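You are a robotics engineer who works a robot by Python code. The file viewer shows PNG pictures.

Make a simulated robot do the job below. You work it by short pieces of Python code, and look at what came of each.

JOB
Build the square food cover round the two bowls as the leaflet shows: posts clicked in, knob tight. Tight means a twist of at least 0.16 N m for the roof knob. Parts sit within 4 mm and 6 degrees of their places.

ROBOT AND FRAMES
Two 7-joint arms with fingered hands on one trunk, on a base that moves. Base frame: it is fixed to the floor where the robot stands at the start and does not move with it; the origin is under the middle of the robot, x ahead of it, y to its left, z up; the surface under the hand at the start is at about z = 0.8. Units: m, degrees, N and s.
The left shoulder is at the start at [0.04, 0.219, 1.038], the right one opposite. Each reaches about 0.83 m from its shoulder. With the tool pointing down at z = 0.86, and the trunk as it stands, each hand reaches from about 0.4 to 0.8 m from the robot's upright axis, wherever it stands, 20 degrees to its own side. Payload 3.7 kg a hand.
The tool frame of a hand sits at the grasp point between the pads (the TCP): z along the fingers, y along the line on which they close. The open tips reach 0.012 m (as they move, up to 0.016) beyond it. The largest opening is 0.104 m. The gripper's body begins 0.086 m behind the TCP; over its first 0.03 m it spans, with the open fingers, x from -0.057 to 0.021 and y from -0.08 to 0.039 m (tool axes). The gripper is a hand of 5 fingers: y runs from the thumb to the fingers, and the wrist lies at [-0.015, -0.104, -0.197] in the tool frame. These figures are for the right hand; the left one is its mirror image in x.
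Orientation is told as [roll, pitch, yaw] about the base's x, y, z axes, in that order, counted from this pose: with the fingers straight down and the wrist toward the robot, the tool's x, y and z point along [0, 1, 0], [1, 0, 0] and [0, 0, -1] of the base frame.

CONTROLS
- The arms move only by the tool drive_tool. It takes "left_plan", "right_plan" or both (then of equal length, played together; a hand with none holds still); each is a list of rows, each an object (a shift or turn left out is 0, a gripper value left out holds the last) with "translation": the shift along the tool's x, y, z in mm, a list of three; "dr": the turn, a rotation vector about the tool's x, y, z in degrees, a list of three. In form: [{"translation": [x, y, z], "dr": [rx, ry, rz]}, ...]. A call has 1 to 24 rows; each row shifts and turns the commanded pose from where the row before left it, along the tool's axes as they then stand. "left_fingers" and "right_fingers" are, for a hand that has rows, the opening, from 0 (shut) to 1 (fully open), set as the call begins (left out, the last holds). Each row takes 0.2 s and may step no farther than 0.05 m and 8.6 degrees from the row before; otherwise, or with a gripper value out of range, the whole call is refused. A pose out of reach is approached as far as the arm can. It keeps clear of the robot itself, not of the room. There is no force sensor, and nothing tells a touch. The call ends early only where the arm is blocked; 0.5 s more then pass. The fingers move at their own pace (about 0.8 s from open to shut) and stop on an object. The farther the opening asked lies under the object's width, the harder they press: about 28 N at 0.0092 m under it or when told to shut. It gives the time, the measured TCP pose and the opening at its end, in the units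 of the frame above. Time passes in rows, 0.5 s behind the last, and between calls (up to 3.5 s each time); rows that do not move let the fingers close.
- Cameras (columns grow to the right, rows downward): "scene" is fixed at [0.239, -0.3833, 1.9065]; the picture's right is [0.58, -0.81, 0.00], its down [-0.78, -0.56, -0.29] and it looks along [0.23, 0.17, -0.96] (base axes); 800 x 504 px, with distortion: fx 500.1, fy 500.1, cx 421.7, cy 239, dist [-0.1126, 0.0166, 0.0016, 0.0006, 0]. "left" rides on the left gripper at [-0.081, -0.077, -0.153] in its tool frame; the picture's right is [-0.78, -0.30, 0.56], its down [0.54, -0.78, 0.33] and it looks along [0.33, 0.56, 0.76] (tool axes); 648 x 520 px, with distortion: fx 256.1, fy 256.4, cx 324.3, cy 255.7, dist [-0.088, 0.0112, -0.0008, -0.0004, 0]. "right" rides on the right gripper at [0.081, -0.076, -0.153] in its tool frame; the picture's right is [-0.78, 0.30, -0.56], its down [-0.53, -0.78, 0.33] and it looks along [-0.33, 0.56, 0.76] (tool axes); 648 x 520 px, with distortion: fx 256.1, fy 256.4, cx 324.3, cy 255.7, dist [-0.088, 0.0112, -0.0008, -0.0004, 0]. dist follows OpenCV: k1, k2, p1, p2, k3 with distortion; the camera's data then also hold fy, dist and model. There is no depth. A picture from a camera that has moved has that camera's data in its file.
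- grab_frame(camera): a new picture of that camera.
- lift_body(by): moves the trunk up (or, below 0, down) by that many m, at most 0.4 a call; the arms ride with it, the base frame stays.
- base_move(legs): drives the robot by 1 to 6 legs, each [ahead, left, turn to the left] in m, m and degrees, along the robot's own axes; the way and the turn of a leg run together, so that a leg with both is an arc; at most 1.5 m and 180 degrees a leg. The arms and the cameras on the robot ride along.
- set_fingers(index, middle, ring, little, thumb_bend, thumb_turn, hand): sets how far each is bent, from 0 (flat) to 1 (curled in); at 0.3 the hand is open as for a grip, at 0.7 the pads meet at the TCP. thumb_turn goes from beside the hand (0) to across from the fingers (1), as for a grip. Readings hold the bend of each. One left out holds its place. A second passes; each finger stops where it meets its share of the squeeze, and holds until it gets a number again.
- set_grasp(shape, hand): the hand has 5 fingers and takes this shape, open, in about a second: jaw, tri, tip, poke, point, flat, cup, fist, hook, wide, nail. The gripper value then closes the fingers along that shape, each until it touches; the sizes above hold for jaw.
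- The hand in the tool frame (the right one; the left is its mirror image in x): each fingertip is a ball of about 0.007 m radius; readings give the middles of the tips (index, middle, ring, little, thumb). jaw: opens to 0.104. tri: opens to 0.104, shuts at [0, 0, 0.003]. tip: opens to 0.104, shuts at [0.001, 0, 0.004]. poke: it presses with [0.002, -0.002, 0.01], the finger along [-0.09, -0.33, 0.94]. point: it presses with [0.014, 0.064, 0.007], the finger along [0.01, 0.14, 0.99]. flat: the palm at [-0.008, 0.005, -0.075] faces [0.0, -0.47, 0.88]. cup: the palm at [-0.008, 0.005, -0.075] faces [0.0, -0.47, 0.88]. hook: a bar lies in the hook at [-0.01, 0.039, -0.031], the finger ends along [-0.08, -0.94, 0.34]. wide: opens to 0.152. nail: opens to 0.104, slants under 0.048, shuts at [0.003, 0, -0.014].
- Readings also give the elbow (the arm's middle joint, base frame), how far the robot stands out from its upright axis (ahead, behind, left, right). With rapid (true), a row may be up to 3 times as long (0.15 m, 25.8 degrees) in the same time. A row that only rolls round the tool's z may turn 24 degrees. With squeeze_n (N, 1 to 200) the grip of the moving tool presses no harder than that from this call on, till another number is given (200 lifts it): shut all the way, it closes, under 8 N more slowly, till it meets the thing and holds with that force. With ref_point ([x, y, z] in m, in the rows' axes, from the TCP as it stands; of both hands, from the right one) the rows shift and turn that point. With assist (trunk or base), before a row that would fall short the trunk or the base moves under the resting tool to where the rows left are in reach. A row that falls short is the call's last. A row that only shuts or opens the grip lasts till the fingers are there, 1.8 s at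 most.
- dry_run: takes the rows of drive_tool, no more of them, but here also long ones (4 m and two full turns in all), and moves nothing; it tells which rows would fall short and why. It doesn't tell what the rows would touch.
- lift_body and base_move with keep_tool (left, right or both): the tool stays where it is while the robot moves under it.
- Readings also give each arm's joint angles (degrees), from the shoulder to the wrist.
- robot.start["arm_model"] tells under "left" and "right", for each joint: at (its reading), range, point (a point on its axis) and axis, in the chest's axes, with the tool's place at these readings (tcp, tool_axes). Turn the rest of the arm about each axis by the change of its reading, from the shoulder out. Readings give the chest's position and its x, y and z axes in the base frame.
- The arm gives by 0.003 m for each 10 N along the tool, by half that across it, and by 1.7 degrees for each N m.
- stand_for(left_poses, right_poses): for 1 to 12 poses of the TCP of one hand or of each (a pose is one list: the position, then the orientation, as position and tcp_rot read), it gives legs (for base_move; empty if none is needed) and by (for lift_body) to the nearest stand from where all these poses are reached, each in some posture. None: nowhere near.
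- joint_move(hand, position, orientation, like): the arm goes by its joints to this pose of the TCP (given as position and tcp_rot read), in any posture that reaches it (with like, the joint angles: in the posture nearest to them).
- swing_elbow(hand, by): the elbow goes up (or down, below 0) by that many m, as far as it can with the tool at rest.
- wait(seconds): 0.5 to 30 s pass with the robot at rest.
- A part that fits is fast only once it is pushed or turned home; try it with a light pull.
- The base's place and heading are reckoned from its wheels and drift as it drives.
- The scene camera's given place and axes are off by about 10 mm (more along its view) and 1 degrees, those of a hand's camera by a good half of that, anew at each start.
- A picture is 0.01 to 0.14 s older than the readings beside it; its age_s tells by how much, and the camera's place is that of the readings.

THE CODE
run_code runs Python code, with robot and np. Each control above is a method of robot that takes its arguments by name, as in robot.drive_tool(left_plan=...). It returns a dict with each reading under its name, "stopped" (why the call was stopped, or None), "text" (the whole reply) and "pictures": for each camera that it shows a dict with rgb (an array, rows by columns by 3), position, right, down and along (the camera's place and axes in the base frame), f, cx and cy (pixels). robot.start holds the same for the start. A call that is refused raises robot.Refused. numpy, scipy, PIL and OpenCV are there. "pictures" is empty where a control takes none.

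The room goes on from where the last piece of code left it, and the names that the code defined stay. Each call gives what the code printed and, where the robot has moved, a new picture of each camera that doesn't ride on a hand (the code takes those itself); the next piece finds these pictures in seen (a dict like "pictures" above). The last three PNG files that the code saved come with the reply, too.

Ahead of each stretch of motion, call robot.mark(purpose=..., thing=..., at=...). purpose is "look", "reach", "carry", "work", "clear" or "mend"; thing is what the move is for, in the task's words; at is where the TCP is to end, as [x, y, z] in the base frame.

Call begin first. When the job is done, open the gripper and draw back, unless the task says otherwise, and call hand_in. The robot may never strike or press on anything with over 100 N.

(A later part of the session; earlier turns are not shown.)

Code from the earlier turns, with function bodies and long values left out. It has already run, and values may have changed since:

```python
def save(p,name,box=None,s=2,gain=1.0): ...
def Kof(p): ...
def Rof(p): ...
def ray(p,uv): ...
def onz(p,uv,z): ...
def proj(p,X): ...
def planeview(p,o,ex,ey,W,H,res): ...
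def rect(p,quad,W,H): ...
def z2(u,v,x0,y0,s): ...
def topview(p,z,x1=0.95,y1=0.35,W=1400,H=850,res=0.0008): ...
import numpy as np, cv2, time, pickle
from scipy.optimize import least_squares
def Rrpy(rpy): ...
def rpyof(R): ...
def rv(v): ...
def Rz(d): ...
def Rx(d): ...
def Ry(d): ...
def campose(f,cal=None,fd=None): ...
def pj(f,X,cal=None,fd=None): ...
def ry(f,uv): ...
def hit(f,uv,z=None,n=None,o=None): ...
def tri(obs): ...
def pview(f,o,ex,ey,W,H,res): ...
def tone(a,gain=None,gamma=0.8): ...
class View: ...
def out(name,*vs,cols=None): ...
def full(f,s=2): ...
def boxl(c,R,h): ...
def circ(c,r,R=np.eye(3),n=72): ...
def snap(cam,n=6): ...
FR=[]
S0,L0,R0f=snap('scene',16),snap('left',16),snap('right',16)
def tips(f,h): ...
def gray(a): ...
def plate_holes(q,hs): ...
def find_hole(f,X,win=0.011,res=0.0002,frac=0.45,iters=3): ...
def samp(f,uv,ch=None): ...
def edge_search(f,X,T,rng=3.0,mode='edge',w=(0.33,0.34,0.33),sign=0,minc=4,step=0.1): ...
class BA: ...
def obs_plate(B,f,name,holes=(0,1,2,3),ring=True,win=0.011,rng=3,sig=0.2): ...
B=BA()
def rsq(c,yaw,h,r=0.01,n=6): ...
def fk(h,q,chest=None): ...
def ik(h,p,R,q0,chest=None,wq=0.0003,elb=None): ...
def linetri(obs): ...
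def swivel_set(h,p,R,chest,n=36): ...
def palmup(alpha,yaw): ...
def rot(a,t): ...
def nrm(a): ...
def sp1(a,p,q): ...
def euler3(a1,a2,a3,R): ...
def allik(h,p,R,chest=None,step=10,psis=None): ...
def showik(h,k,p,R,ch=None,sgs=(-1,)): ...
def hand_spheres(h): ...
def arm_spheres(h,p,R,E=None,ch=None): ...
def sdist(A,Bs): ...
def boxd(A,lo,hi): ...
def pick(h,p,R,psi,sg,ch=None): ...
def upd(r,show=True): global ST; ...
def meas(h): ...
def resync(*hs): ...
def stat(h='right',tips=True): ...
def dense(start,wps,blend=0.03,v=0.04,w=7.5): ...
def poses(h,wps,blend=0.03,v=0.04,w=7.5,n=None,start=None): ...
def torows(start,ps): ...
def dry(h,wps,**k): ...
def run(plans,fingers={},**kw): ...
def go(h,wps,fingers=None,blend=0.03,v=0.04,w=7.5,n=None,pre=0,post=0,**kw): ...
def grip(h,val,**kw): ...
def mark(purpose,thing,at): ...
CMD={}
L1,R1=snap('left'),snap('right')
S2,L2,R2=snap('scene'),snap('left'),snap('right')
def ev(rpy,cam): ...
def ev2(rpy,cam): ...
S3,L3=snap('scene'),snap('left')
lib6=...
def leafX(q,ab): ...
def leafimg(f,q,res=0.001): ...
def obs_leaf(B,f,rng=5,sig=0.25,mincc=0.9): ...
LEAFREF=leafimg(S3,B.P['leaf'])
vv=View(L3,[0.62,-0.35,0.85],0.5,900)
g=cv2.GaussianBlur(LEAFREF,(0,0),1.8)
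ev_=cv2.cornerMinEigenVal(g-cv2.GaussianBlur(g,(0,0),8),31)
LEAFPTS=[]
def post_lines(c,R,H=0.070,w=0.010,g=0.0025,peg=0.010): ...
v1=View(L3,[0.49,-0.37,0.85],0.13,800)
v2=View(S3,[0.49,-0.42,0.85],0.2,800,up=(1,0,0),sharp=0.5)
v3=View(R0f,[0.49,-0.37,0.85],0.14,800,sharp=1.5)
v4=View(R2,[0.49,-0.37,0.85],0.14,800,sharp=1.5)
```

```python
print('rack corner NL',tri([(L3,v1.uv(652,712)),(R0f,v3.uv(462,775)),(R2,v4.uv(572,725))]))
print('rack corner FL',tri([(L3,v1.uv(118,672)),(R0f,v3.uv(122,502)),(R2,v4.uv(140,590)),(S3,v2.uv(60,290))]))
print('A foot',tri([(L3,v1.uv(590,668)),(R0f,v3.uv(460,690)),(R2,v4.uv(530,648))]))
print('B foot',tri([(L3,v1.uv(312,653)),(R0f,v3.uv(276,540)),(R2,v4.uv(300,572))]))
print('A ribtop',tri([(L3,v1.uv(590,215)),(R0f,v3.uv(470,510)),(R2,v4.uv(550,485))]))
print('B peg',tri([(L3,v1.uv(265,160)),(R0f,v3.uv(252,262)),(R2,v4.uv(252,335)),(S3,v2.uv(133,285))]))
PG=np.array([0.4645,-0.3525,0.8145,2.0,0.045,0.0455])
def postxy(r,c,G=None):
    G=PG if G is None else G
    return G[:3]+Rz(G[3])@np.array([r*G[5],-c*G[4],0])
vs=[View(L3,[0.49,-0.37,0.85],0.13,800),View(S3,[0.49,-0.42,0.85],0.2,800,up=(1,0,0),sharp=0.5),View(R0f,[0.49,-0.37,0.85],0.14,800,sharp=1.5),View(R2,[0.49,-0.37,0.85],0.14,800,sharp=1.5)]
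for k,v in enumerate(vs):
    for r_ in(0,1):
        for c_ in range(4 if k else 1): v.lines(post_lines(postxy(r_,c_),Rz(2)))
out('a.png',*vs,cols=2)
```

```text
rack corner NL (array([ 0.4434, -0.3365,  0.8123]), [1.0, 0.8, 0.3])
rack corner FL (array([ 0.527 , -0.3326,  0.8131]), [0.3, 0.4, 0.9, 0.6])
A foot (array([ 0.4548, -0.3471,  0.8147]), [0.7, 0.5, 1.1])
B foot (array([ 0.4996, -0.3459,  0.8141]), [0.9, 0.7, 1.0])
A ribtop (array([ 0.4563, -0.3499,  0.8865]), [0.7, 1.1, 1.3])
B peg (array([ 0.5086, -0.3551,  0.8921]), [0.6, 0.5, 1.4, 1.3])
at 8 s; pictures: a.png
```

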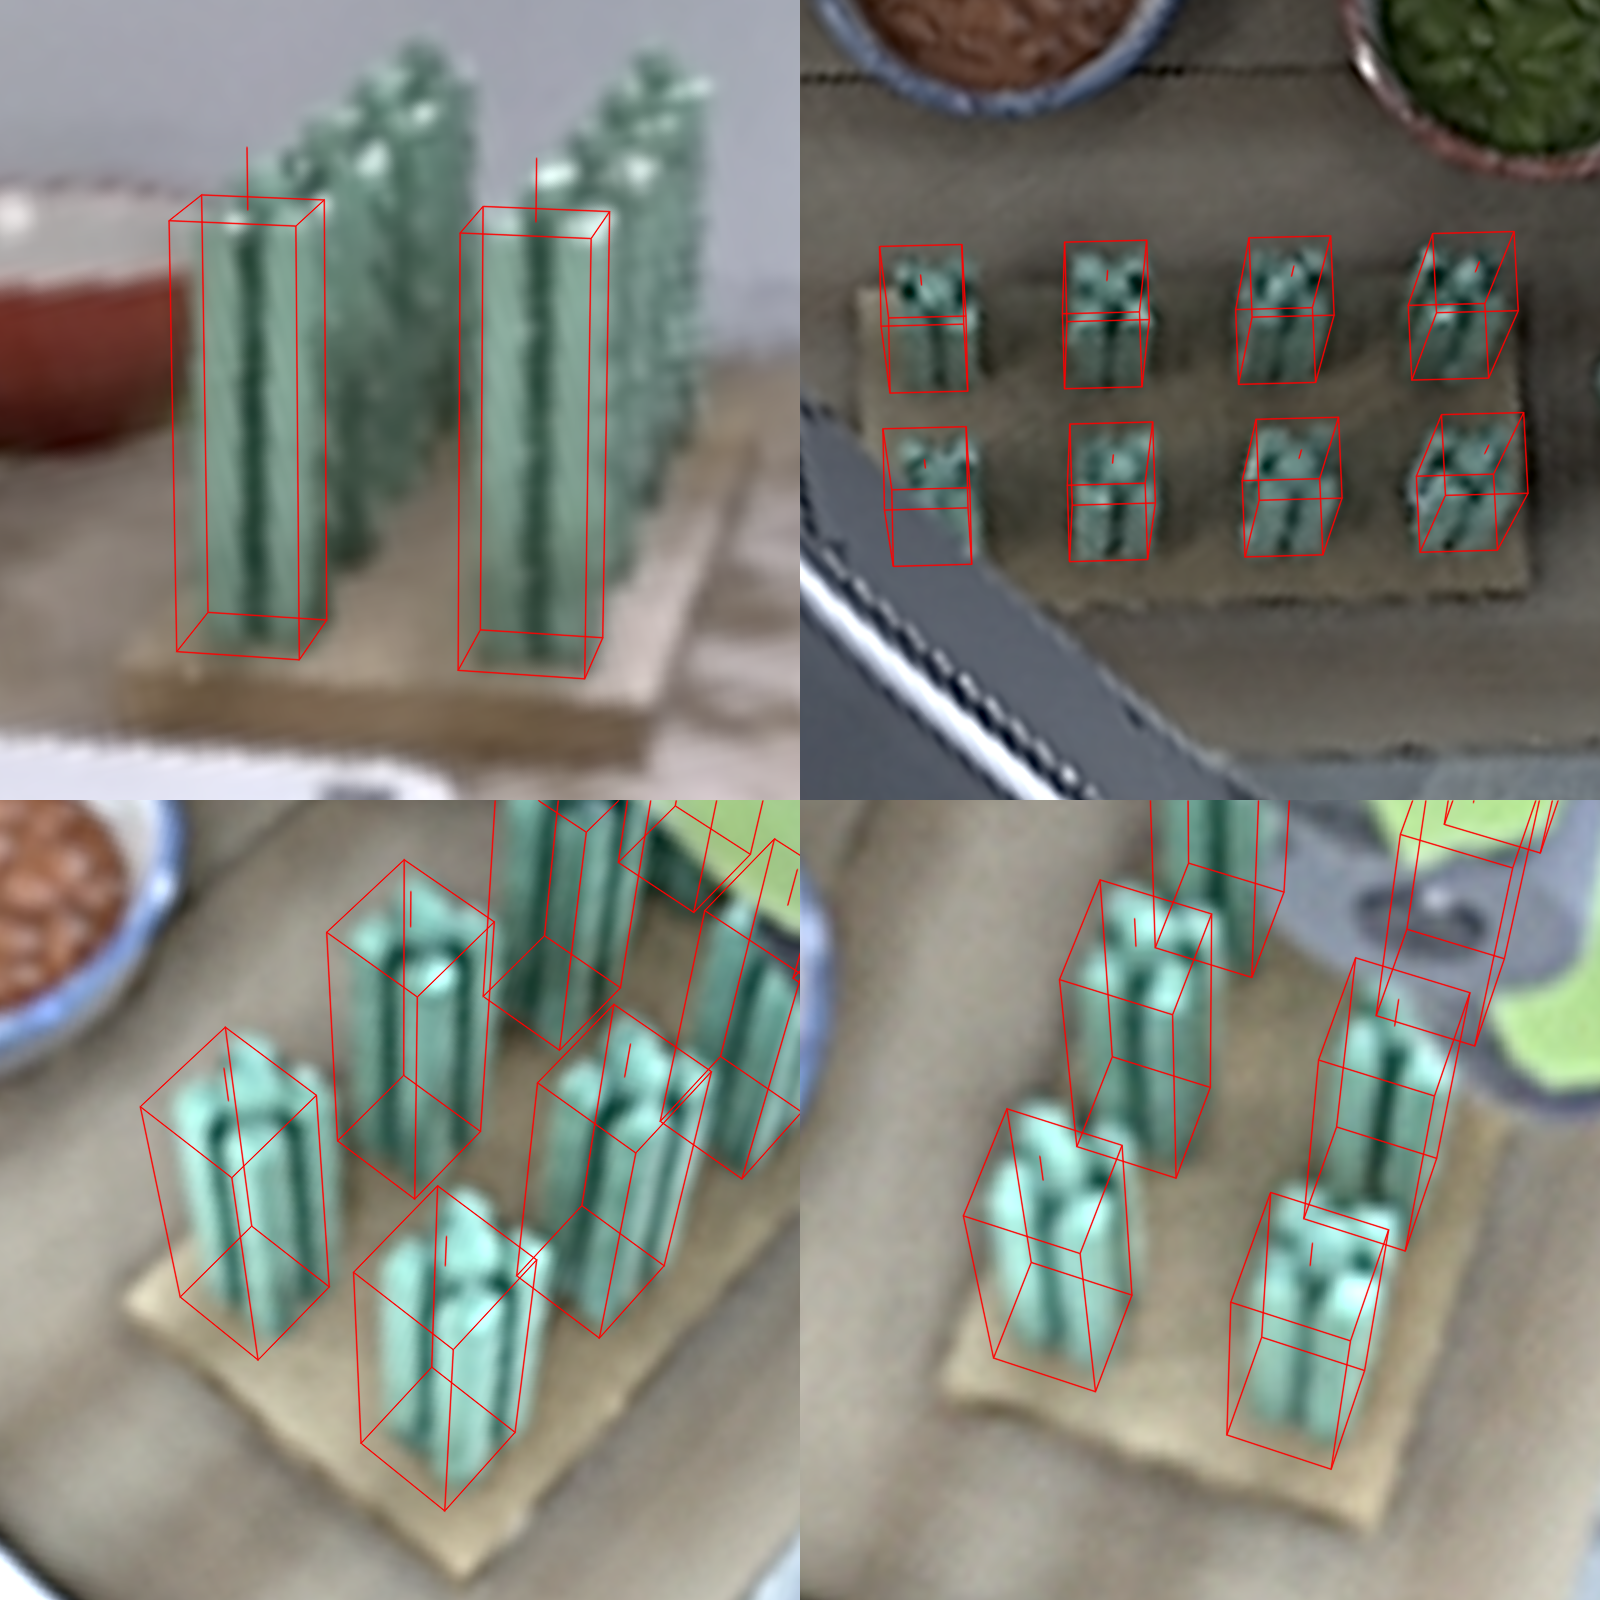

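```python
PG=np.array([0.4635,-0.355,0.8135,2.0,0.044,0.0445])
mark('reach','first post',[0.4635,-0.355,0.985])
r=upd(robot.set_grasp(shape='tip',hand='right')); stat('right')
for p1,psi in[([0.4635,-0.355,0.985],95),([0.4635,-0.355,0.985],110),([0.475,-0.345,1.02],110)]:
    q=pick('right',p1,Rrpy([0,0,2]),psi,-1)[3]
    try:
        r=upd(robot.joint_move(hand='right',position=p1,orientation=[0,0,2],like=[round(float(x),1) for x in q])); CMD['right']=(np.array(p1),Rrpy([0,0,2])); print(q.round(0)); break
    except robot.Refused as e: print('refused',e)
stat('right'); stat('left',False)
S4,L4,R4=snap('scene'),snap('left'),snap('right')
out('a.png',View(L4,meas('right')[0]+[0,0,0.0],0.3,900).ball(tips(L4,'right')),View(R4,meas('right')[0]+[0,0,-0.03],0.2,900).ball(tips(R4,'right')))
```

```text
right t=8.7 [ 0.4986 -0.2781  1.152 ] [0.2, 0.2, -0.1] err mm [-1.8 -1.1 -0.4] deg [ 0.1 -0.1 -0.1] gap 0.1033 elb [0.2586, -0.4495, 1.1437] q [79, 60, -35, 112, -107, 108, -142] chest [0.0511, 0.0381, 1.1595]
   bend [0.31, 0.92, 0.93, 0.93, 0.3, 0.97] tips [[0.2, 58.1, 3.7], [-9.2, -2.9, -46.0], [-26.1, -7.4, -52.5], [-36.5, -8.8, -56.5], [0.0, -58.8, 2.7]]
[ 25.  97. -25. 122.  76. -55.  33.]
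right t=14.1 [ 0.4641 -0.3549  0.985 ] [0.0, -0.1, 1.8] err mm [0.6 0.1 0. ] deg [ 0.  -0.1 -0.2] gap 0.104 elb [0.0923, -0.4966, 1.1906] q [30, 96, -30, 122, 75, -55, 34] chest [0.0517, 0.0385, 1.1629]
   bend [0.3, 0.93, 0.95, 0.96, 0.3, 0.97] tips [[0.2, 58.0, 2.1], [-9.6, -3.9, -47.3], [-24.6, -7.2, -54.9], [-36.1, -8.1, -62.4], [0.3, -59.9, 2.5]]
left t=14.1 [ 0.3414 -0.0183  0.9372] [-114.8, 40.9, -25.2] err mm [-3.6  1.7  2.2] deg [ 0.09 -0.15 -0.33] gap 0.1039 elb [0.1772, 0.4707, 0.9443] q [20, 46, -67, 127, -135, 9, -53] chest [0.0517, 0.0385, 1.1629]
at 14 s; pictures: scene, a.png
```

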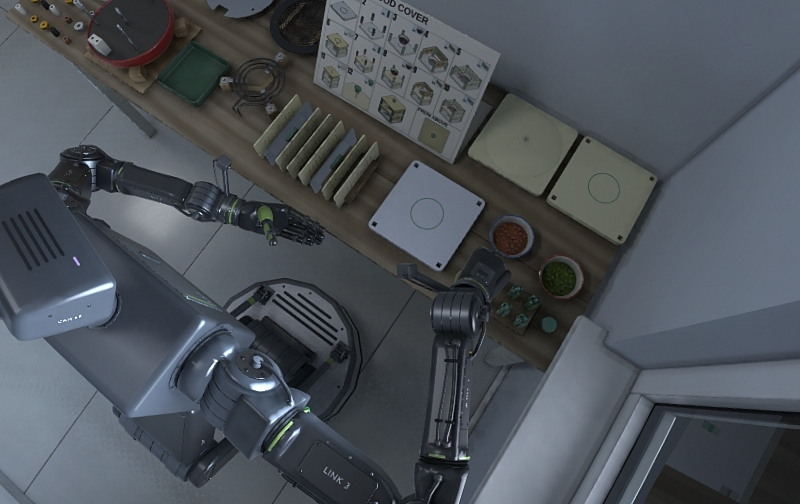

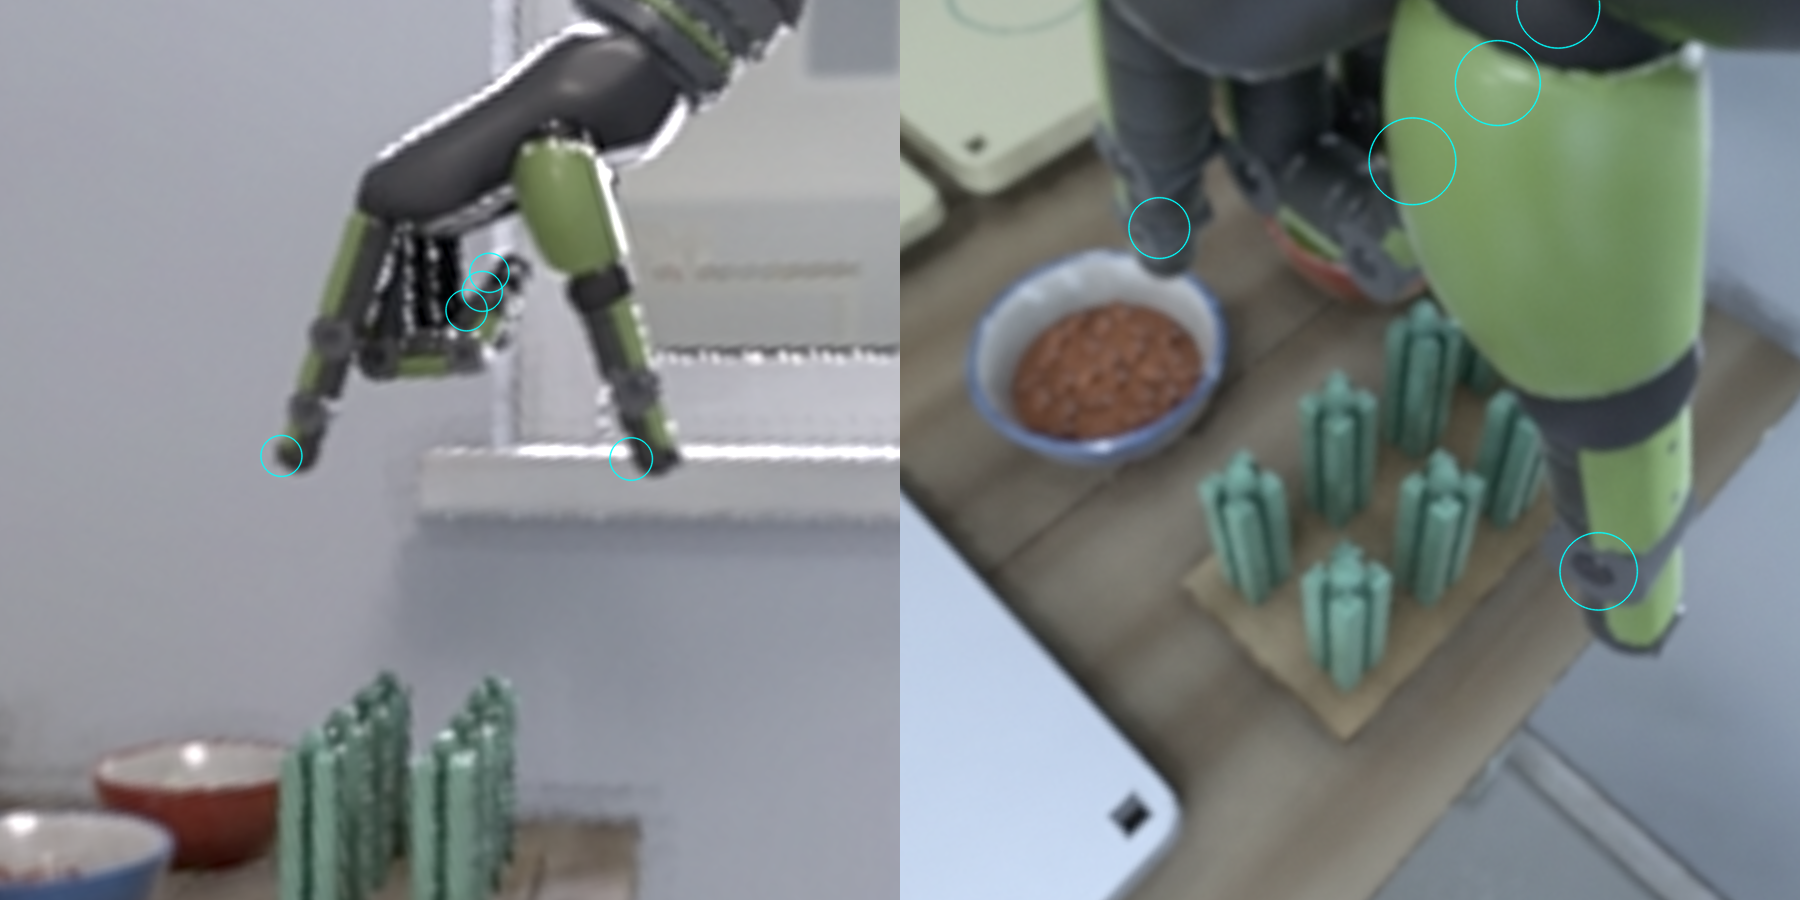

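```python
print(obs_plate(B,R4,'base',win=0.013,rng=3),obs_plate(B,R4,'mid',holes=(0,2),ring=False),obs_leaf(B,R4),obs_plate(B,S4,'base'),obs_plate(B,L4,'base',win=0.013,rng=2))
B.solve(iters=3); B.report([R4['id'],L4['id'],S4['id']]); print(B.P['base'])
pA=postxy(0,0); 
mark('reach','first post',[pA[0],pA[1],0.879])
r=go('right',[([pA[0],pA[1],0.912],Rrpy([0,0,2]))],fingers=0.32,v=0.022); stat('right')
S5,L5,R5=snap('scene'),snap('left'),snap('right')
print(obs_plate(B,R5,'base',win=0.013,rng=3),obs_plate(B,R5,'mid',holes=(0,2),ring=False),obs_leaf(B,R5),obs_plate(B,L5,'base',win=0.013,rng=2))
B.solve(iters=3); B.report([R5['id'],L5['id']]); print(B.P['base'])
for f in FR:
    if 'fd' in f: print(f['id'],f['cam'],(f['fd'][:3]*1000).round(1),np.degrees(f['fd'][3:]).round(2))
vs=[View(L5,meas('right')[0]+[0,0,-0.015],0.17,900),View(R5,meas('right')[0]+[0,0,-0.03],0.12,900,sharp=1)]
for v in vs: v.ball(tips(R5,'right')[[0,4]]).lines(post_lines(pA,Rz(2),H=0.072,w=0.009))
out('a.png',*vs)
```

```text
[(0, np.float64(10.8)), (1, np.float64(10.9)), (2, np.float64(10.6)), (3, np.float64(10.4)), ('ring', 36)] [(2, np.float64(10.6))] 2 [(0, np.float64(10.7)), (1, np.float64(10.8)), (2, np.float64(10.5)), (3, np.float64(10.5)), ('ring', 36)] [(0, np.float64(10.4)), (2, np.float64(10.8)), (3, np.float64(10.8)), ('ring', 28)]
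scene [-2.4469 -2.4817  4.653 ] [-0.6683  0.458   0.0667] +- [1.9 2.1 1.7] [0.11 0.08 0.07]
left [2.2203 4.2099 1.7242] [-0.5216 -0.0082 -0.1159] +- [0.5 1.1 0.6] [0.06 0.07 0.07]
right [-3.2992  4.7081  8.6747] [ 0.5054  0.1822 -0.3941] +- [0.8 0.8 1. ] [0.08 0.08 0.08]
(12, 'right') {'baseh': (8, 0.1), 'baser': (36, 0.12), 'midh': (2, 0.6), 'leaf': (4, 0.03)}
(10, 'scene') {'baseh': (8, 0.07), 'baser': (36, 0.1)}
(11, 'left') {'baseh': (6, 0.13), 'baser': (28, 0.09)}
[ 0.5569 -0.1794  0.8211  2.0778]
right t=15.6 [ 0.4634 -0.3552  0.9112] [0.1, -0.1, 1.8] err mm [-0.1 -0.2 -0.8] deg [ 0.1 -0.1 -0.2] gap 0.0321 elb [0.1001, -0.4989, 1.1747] q [24, 93, -38, 121, 62, -46, 40] chest [0.0517, 0.0384, 1.163]
   bend [0.59, 0.93, 0.95, 0.96, 0.55, 1.0] tips [[0.9, 20.7, 3.8], [-8.4, -3.7, -47.8], [-25.4, -7.1, -56.1], [-36.1, -8.1, -62.4], [1.3, -24.0, 2.4]]
[(0, np.float64(10.6)), (1, np.float64(10.6)), (3, np.float64(10.3)), ('ring', 36)] [(2, np.float64(10.7))] 0 [(0, np.float64(10.5)), (2, np.float64(10.8)), (3, np.float64(10.8)), ('ring', 31)]
scene [-2.6597 -2.5737  4.6135] [-0.6747  0.4738  0.034 ] +- [1.8 2.1 1.5] [0.11 0.08 0.06]
left [2.1744 4.5152 1.8417] [-0.5279  0.0082 -0.1452] +- [0.5 1.  0.6] [0.06 0.06 0.06]
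right [-3.4286  4.4708  8.5021] [ 0.5003  0.2124 -0.4185] +- [0.7 0.8 0.9] [0.07 0.07 0.07]
(15, 'right') {'baseh': (6, 0.11), 'baser': (36, 0.06), 'midh': (2, 0.22)}
(14, 'left') {'baseh': (6, 0.07), 'baser': (31, 0.09)}
[ 0.557  -0.1794  0.821   2.1001]
1 left [-1.  -1.9  1.7] [ 0.04 -0.09  0.03]
2 right [-1.8 -1.2  0.2] [ 0.05  0.03 -0.03]
3 left [ 0.1 -1.8 -0.1] [-0.03 -0.05  0.02]
4 right [-0.6 -0.6 -0.2] [ 0.04  0.02 -0.04]
6 left [ 0.2  0.1 -0.3] [ 0.04 -0.02 -0.  ]
7 right [ 0.6  0.2 -0.3] [-0.02 -0.11  0.06]
9 left [ 0.5  0.2 -0.1] [ 0.02 -0.04  0.11]
11 left [-0.4 -0.2  0.2] [-0.08  0.02 -0.09]
12 right [-0.6 -0.4  0. ] [-0.09  0.08  0.  ]
14 left [-0.3 -0.2  0.2] [-0.08  0.02 -0.09]
15 right [0.  0.2 0.2] [ 0.01 -0.03 -0.03]
at 16 s; pictures: scene, a.png
```

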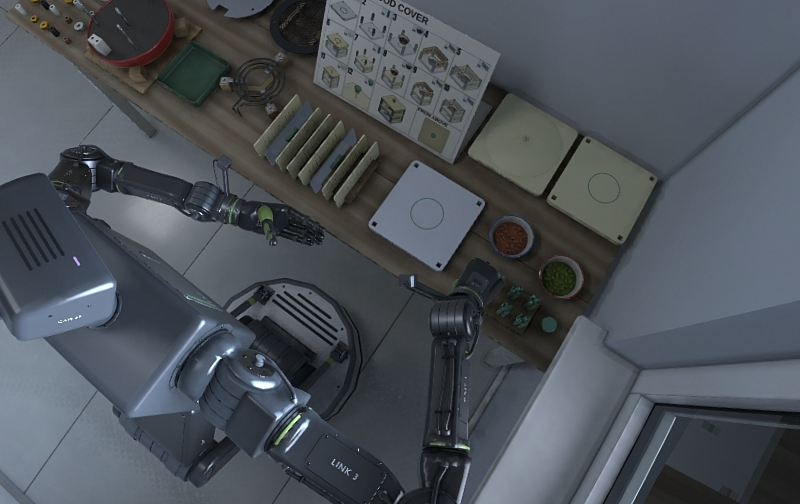

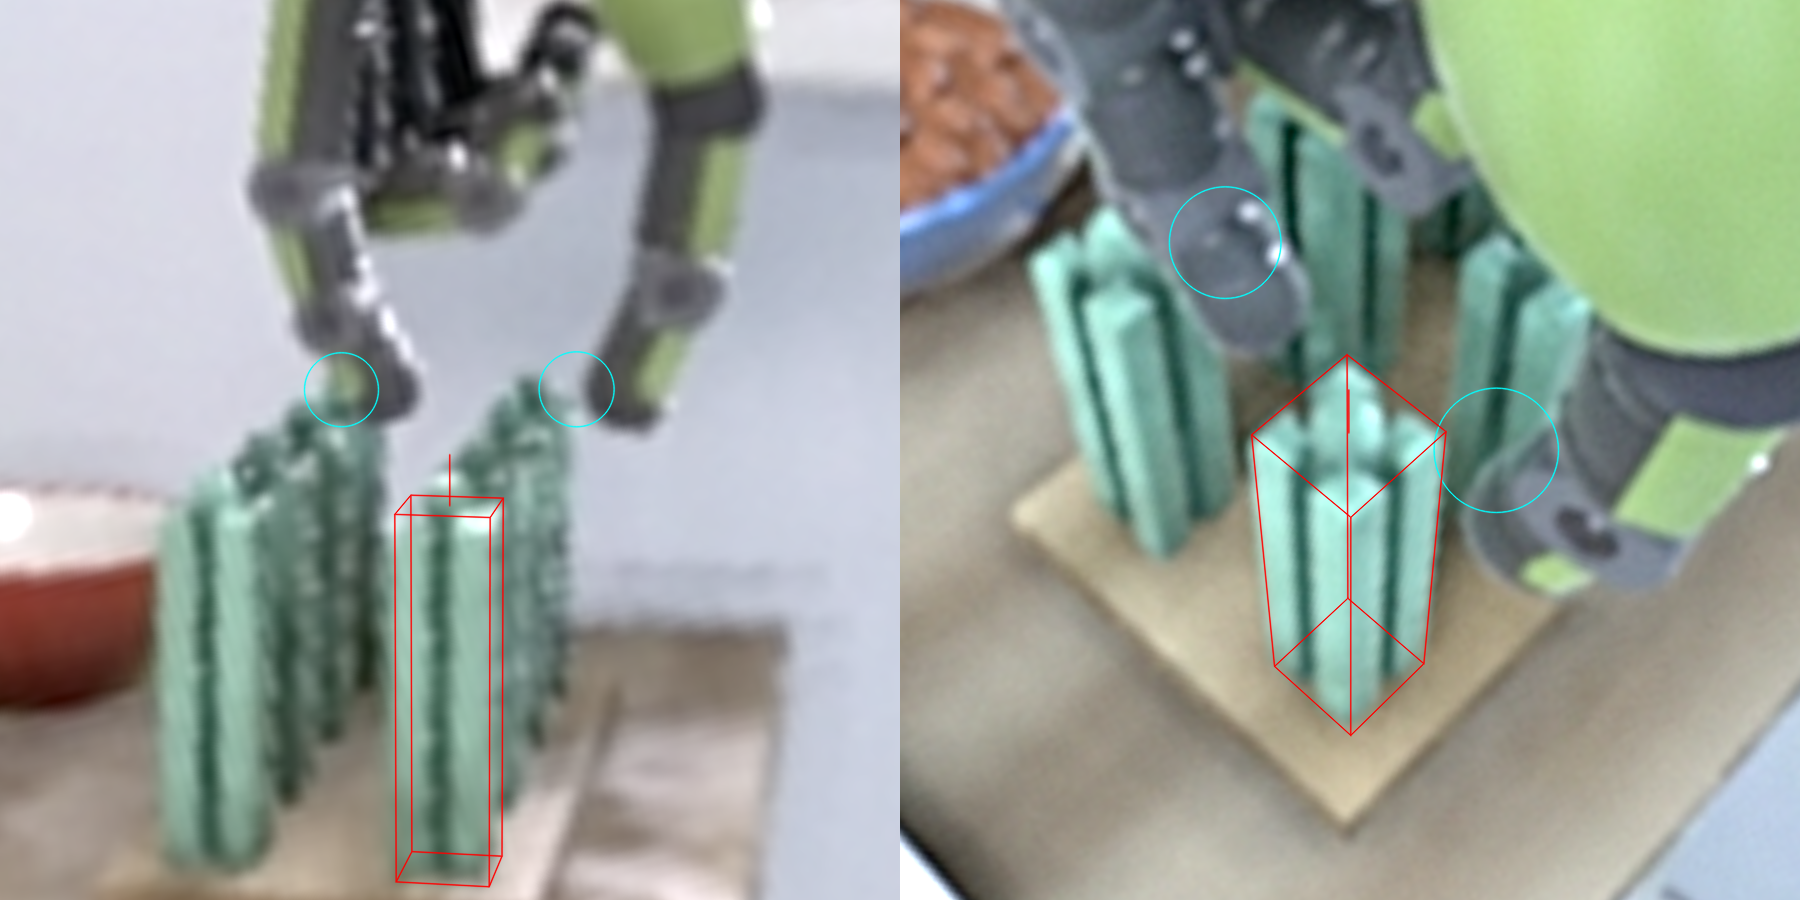

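```python
p,R=meas('right')
for nm,a,b_ in[('index',(381,387),(357,303)),('thumb',(623,394),(622,528)),('thumb IP',(675,293),(685,530))]:
    X,e=tri([(L5,vs[0].uv(*a)),(R5,vs[1].uv(*b_))]); print(nm,X,e,'tool',(R.T@(X-p)*1000).round(1))
print('cam in tool',R.T@(campose(R5)[0]-p), 'left', meas('left')[1].T@(campose(L5)[0]-meas('left')[0]))
v=View(R5,p+[0,0,0.0],0.1,800,sharp=1).ball(tips(R5,'right')[[0,4]])
v2=View(L5,L5['tp'],0.2,800,sharp=0.5).ball(tips(L5,'left'))
v3=View(S5,L5['tp']+[0,0.04,0],0.25,800,up=(1,0,0),sharp=0.5).ball(tips(L5,'left'))
v4=View(S5,p+[0,0.02,0.05],0.25,800,up=(1,0,0),sharp=0.5).ball(tips(R5,'right')).ball([campose(R5)[0]],0.005,(255,0,0))
out('a.png',v,v2,v3,v4,cols=2)
```

```text
index [ 0.4747 -0.3498  0.9084] [0.9, 0.9] tool [ 5.1 11.5  2.9]
thumb [ 0.4301 -0.3491  0.9091] [0.3, 0.3] tool [  7.1 -33.1   2.1]
thumb IP [ 0.4199 -0.3436  0.9286] [0.0, 0.0] tool [ 12.9 -43.  -17.5]
cam in tool [ 0.0796 -0.0766 -0.1425] left [-0.0789 -0.0774 -0.1491]
at 16 s; pictures: a.png
```

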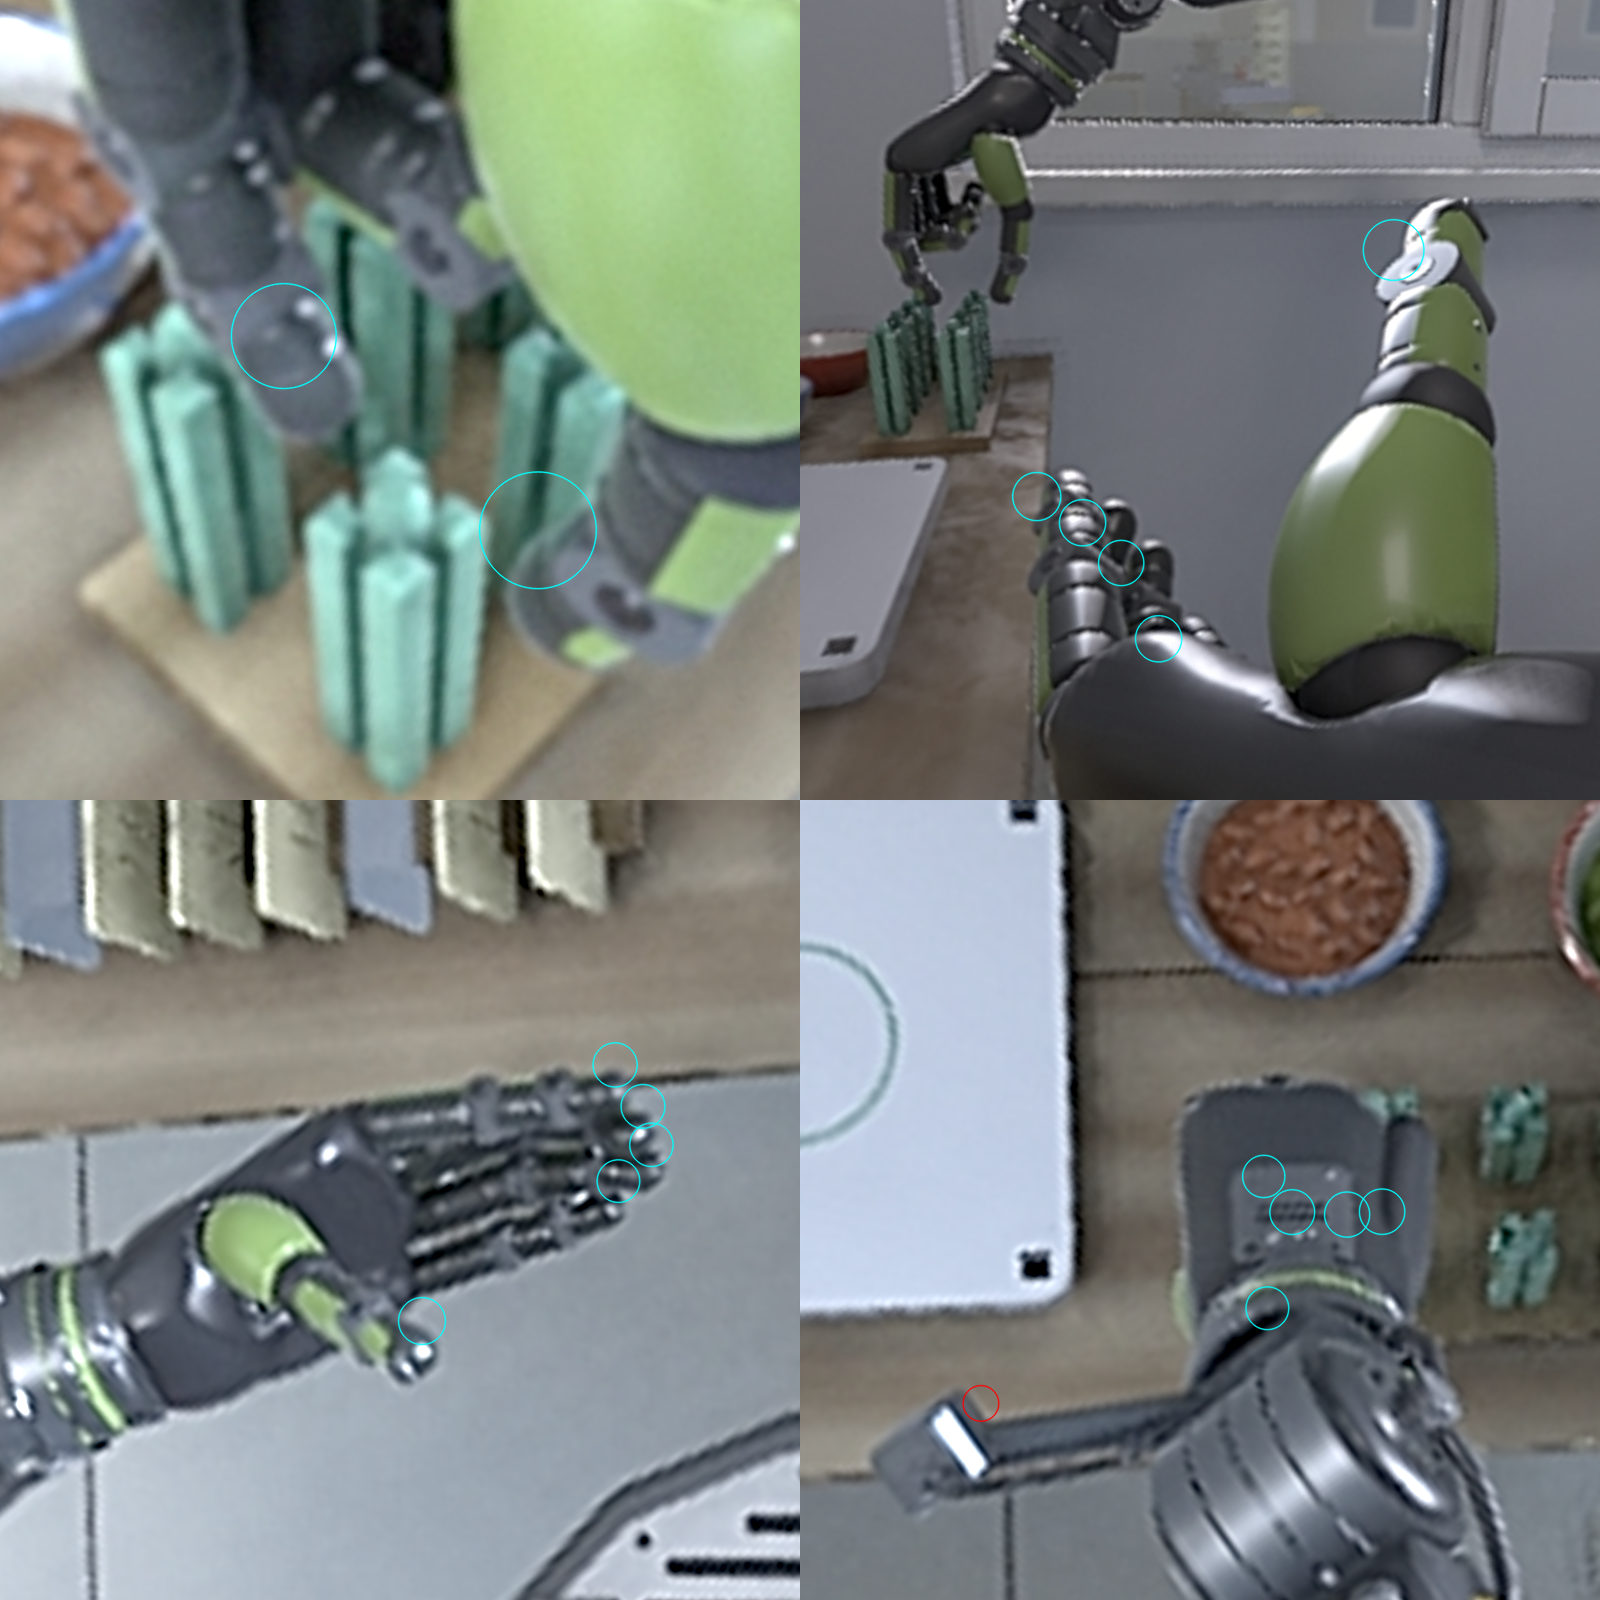

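```python
def ob_tip(f,hand,i,uv,sigmm=1.0):
    X=tips(f,hand)[i]; D=np.linalg.norm(X-campose(f)[0]); 
    B.ob('tip%s#%d'%(hand,i),f,[],lambda X=X:X,uv,None,sigmm*1e-3*f['f']/D)
ob_tip(R5,'right',0,v.uv(308,390),0.7); ob_tip(R5,'right',4,v.uv(570,607),0.9)
ob_tip(L5,'right',0,vs[0].uv(381,387),0.7); ob_tip(L5,'right',4,vs[0].uv(623,394),0.7)
for c in('left','right'): B.pri[c]=(np.zeros(6),np.array([0.006,0.006,0.012]+[np.radians(0.55)]*3))
B.pri['scene']=(np.zeros(6),np.array([0.01,0.01,0.02]+[np.radians(1.0)]*3))
B.pri['leaf']=(B.P['leaf'].copy(),np.array([0.05,0.02,0.02,5,5]))
B.warm=False; B.solve(iters=5); B.warm=True; B.report([R5['id'],L5['id']]); print(B.P['base'],B.P['mid'],B.P['dims'])
for f in FR:
    if 'fd' in f: print(f['id'],f['cam'],(f['fd'][:3]*1000).round(1),np.degrees(f['fd'][3:]).round(2))
PG[:3]+=B.P['base'][:3]-[0.557,-0.1794,0.821]; pA=postxy(0,0); print(pA)
vs=[View(L5,p+[0,0,-0.03],0.15,800),View(R5,p+[0,0,-0.02],0.11,800,sharp=1),View(L4,L4['st']['right_position'],0.2,800),View(S5,L5['tp']+[0,0.04,0],0.2,800,up=(1,0,0),sharp=0.5).ball(tips(L5,'left'))]
for v_ in vs[:2]: v_.ball(tips(R5,'right')[[0,4]]).lines(post_lines(pA,Rz(2),H=0.072,w=0.009))
vs[2].ball(tips(L4,'right'))
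out('a.png',*vs,cols=2)
```

```text
scene [ 6.7144 -6.7132  7.1955] [-0.6939  0.4734 -0.0448] +- [1.7 2.2 1.4] [0.11 0.08 0.06]
left [ 3.9524 -4.0776  7.1029] [-0.5335  0.0241 -0.2069] +- [0.5 0.7 0.5] [0.06 0.06 0.06]
right [ 1.9772  0.698  16.9972] [ 0.5104  0.2137 -0.5147] +- [0.5 0.5 0.6] [0.07 0.07 0.07]
(15, 'right') {'baseh': (6, 0.16), 'baser': (36, 0.05), 'midh': (2, 0.24), 'tipright': (4, 1.46)}
(14, 'left') {'baseh': (6, 0.04), 'baser': (31, 0.09), 'tipright': (4, 0.48)}
[ 0.5663 -0.1842  0.8182  2.1805] [ 0.8508 -0.4853  0.8404  2.0339] [0.0869 0.0371]
1 left [-1.1 -2.1  1.4] [ 0.05 -0.08  0.07]
2 right [-1.7 -0.9  0.2] [ 0.04  0.04 -0.04]
3 left [-0.  -1.9 -0.1] [-0.02 -0.04  0.05]
4 right [-0.5 -0.3 -0. ] [ 0.04  0.01 -0.04]
6 left [ 0.1  0.2 -0.3] [ 0.05 -0.01  0.03]
7 right [ 0.7  0.5 -0.3] [ 0.01 -0.13  0.06]
9 left [ 0.6  0.2 -0.1] [ 0.03 -0.05  0.13]
11 left [-0.3 -0.2  0.1] [-0.07  0.01 -0.07]
12 right [-0.6 -0.5  0.1] [-0.09  0.09 -0.01]
14 left [-0.3 -0.1  0.2] [-0.09  0.01 -0.07]
15 right [ 0.  -0.   0.2] [ 0.01 -0.01 -0.03]
[ 0.4728 -0.3598  0.8107]
at 16 s; pictures: a.png
```

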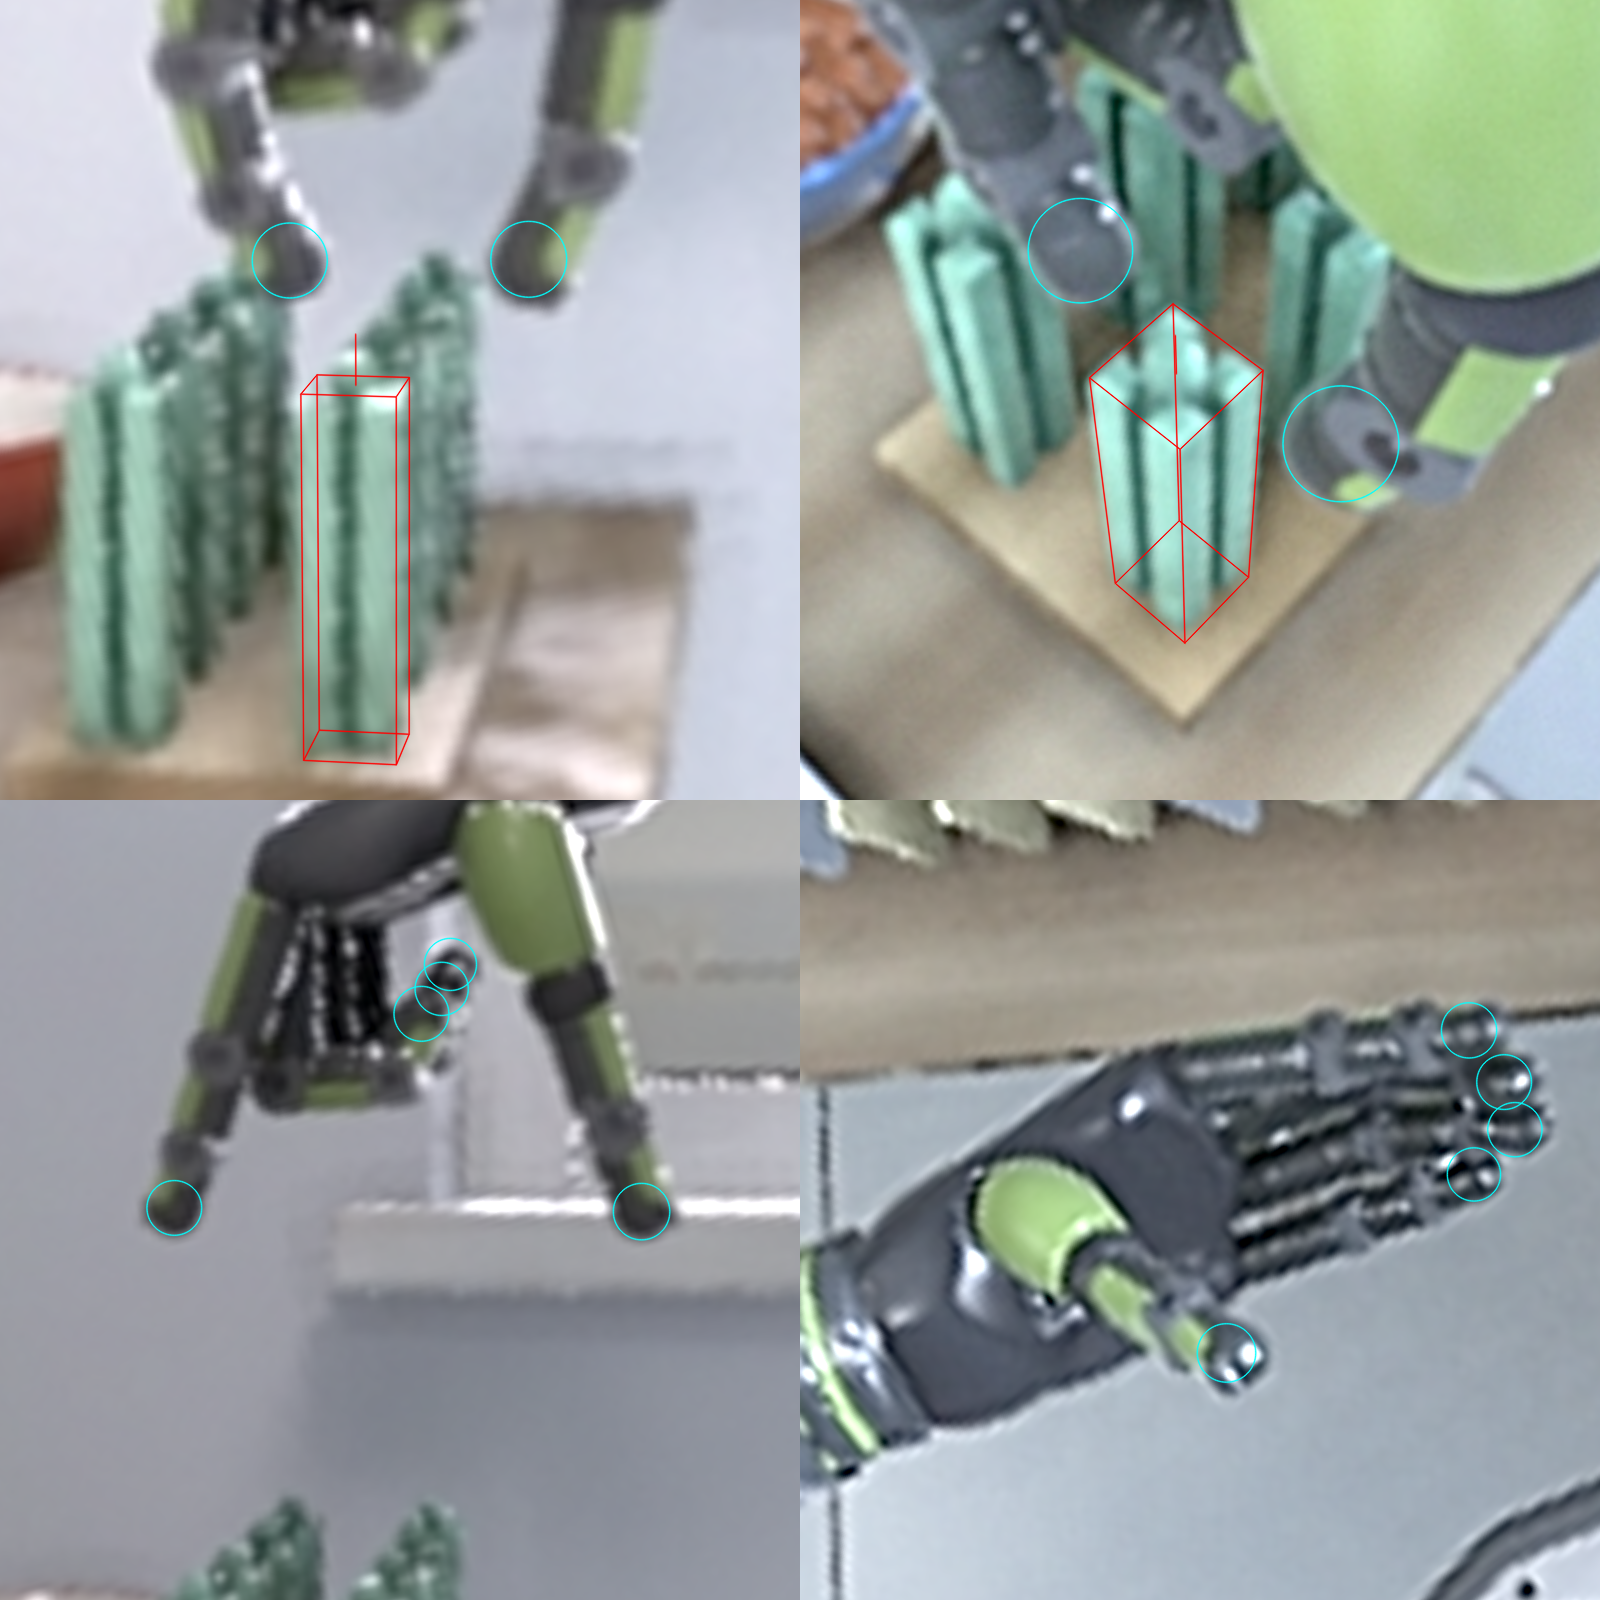

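```python
lib7=r'''
def objR(q): return Rx(q[3])@Ry(q[4])@Rz(q[5])
def objX(q,Xl): return q[:3]+np.asarray(Xl)@objR(q).T
class Fit:
    """small fit with the cameras fixed"""
    def __init__(s,q,sig): s.q=np.array(q,float); s.mu=s.q.copy(); s.sig=np.array(sig,float); s.o=[]; s.ex=[]
    def add(s,tag,f,fn,uv,n,sig):
        if len(uv): s.o.append((tag,f,fn,uv,n,sig))
    def r1(s,o,q):
        tag,f,fn,uv,n,sig=o; e=pj(f,fn(q))-uv
        return ((e*n).sum(1) if n is not None else e.ravel())/sig
    def res(s,q): return np.concatenate([s.r1(o,q) for o in s.o]+[np.atleast_1d(e(q)) for e in s.ex]+[np.zeros(0)])
    def solve(s):
        def r(q):
            e=s.res(q); e=np.sign(e)*np.sqrt(4*np.log1p(e*e/4)) if s.rob else e
            return np.r_[e,(q-s.mu)/s.sig]
        s.rob=False; a=least_squares(r,s.q,x_scale=s.sig); s.rob=True; a=least_squares(r,a.x,x_scale=s.sig); s.q=a.x
        s.sd=np.sqrt(np.diag(np.linalg.pinv((a.jac*s.sig).T@(a.jac*s.sig))))*s.sig; return s.q
    def report(s): print('  ',' | '.join('%s%s n%d %.2f±%.2f'%(o[1]['cam'][0],o[0],len(o[3]),np.median(s.r1(o,s.q)*o[5]),np.std(s.r1(o,s.q)*o[5])) for o in s.o))
    def draw(s,v):
        for o in s.o:
            if o[1] is v.f:
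                pos,d=ry(v.f,o[3]); v.dots(pos+d*0.2,(255,255,0),1)
        return v
PW,PH=0.009,0.072
def green(c): return c[...,1]-0.6*c[...,0]-0.4*c[...,2]
def post_obs(F,f,zr=(0.008,0.055),rng=2.5,sil=True,foot=False):
    q=F.q; pos=campose(f)[0]; R=objR(q); zs=np.linspace(*zr,14); ax=np.tile(R[:,2],(len(zs),1))
    d=R.T@(pos-objX(q,[0,0,0.035])); dh=nrm([d[0],d[1],0])
    for nv in([1,0,0],[-1,0,0],[0,1,0],[0,-1,0]):
        nv=np.array(nv,float)
        if nv@dh>0.45:
            Xl=nv*(PW-0.0005)+np.c_[0*zs,0*zs,zs]
            ok,uv,n=edge_search(f,objX(q,Xl),ax,rng,'ridge',sign=1,minc=2)
            col=samp(f,(uv+n*2.5)[None])[0]; col2=samp(f,(uv-n*2.5)[None])[0]; ok&=(green(col)>6)&(green(col2)>6)
            F.add('g%+d%+d'%(nv[0],nv[1]),f,lambda q,X=Xl[ok]:objX(q,X),uv[ok],n[ok],0.35)
    if sil:
        side=np.cross([0,0,1],dh)
        for sg in(1,-1):
            c=np.sign(side*sg)*PW
            Xl=c+np.c_[0*zs,0*zs,zs]; X=objX(q,Xl)
            ok,uv,n=edge_search(f,X,ax,rng*0.8,'edge',w=(-0.6,1,-0.4),minc=3)
            inw=np.sign(((pj(f,objX(q,Xl*[0,0,1]))-uv)*n).sum(1))[:,None]*n
            ok&=(green(samp(f,(uv-inw*2.5)[None])[0])<5)&(green(samp(f,(uv+inw*2)[None])[0])>10)
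            F.add('s%+d'%sg,f,lambda q,X=Xl[ok],c=c:objX(q,X+c/PW*q[6]),uv[ok],n[ok],0.5)
def fit_post(q0,frames,sig=(0.003,0.003,0.0001,1,1,3,0.0005),its=3,verbose=True,ex=(),**k):
    F=Fit(np.r_[q0[:6],0],sig); F.ex=list(ex)
    for it in range(its):
        F.o=[]
        for f in frames: post_obs(F,f,rng=3 if it==0 else 1.8,**k)
        F.solve()
    if verbose: print('post',F.q[:3],F.q[3:6].round(1),'dw %.2f'%(F.q[6]*1000),'sd',(F.sd[:3]*1000).round(2),F.sd[3:6].round(1)); F.report()
    return F
'''
open('lib7.py','w').write(lib7); exec(lib7)
F=fit_post(np.r_[pA+[0.001,0,0],0,0,2],[R5,R4,L5])
F2=fit_post(np.r_[postxy(1,0),0,0,2],[R5,R4,L5])
vs=[View(L5,objX(F.q,[0,0,0.04]),0.11,800),View(R5,objX(F.q,[0,0,0.04]),0.07,800,sharp=1)]
for v_ in vs: F.draw(v_).lines(post_lines(F.q[:3],objR(F.q),H=PH,w=PW))
out('a.png',*vs)
```

```text
post [ 0.473  -0.3595  0.8107] [-0.  -0.2  1.3] dw 0.00 sd [0.35 0.36 0.1 ] [0.5 0.5 0.7]
   rg-1+0 n13 0.50±0.05 | rg+0+1 n13 -0.30±0.04 | rs+1 n12 -0.06±0.17 | rs-1 n13 0.06±0.18 | rg-1+0 n12 0.35±0.05 | rg+0+1 n12 -0.30±0.06 | rs+1 n13 -0.15±0.09 | rs-1 n12 -0.20±0.14 | lg+0+1 n14 -0.11±0.10 | ls+1 n1 -0.37±0.00 | ls-1 n12 -0.31±0.08
post [ 0.5188 -0.3583  0.8107] [0.1 0.  4.4] dw -0.13 sd [0.42 0.27 0.1 ] [0.4 0.6 1.4]
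   rg-1+0 n14 0.21±0.10 | rg+0+1 n13 -0.39±0.06 | rs-1 n13 0.14±0.12 | rg-1+0 n13 0.40±0.07 | rg+0+1 n12 -0.40±0.08 | rs+1 n2 0.61±0.10 | rs-1 n13 0.08±0.15 | lg+0+1 n14 0.01±0.06 | ls+1 n1 -0.51±0.00 | ls-1 n14 -0.24±0.15
at 16 s; pictures: a.png
```

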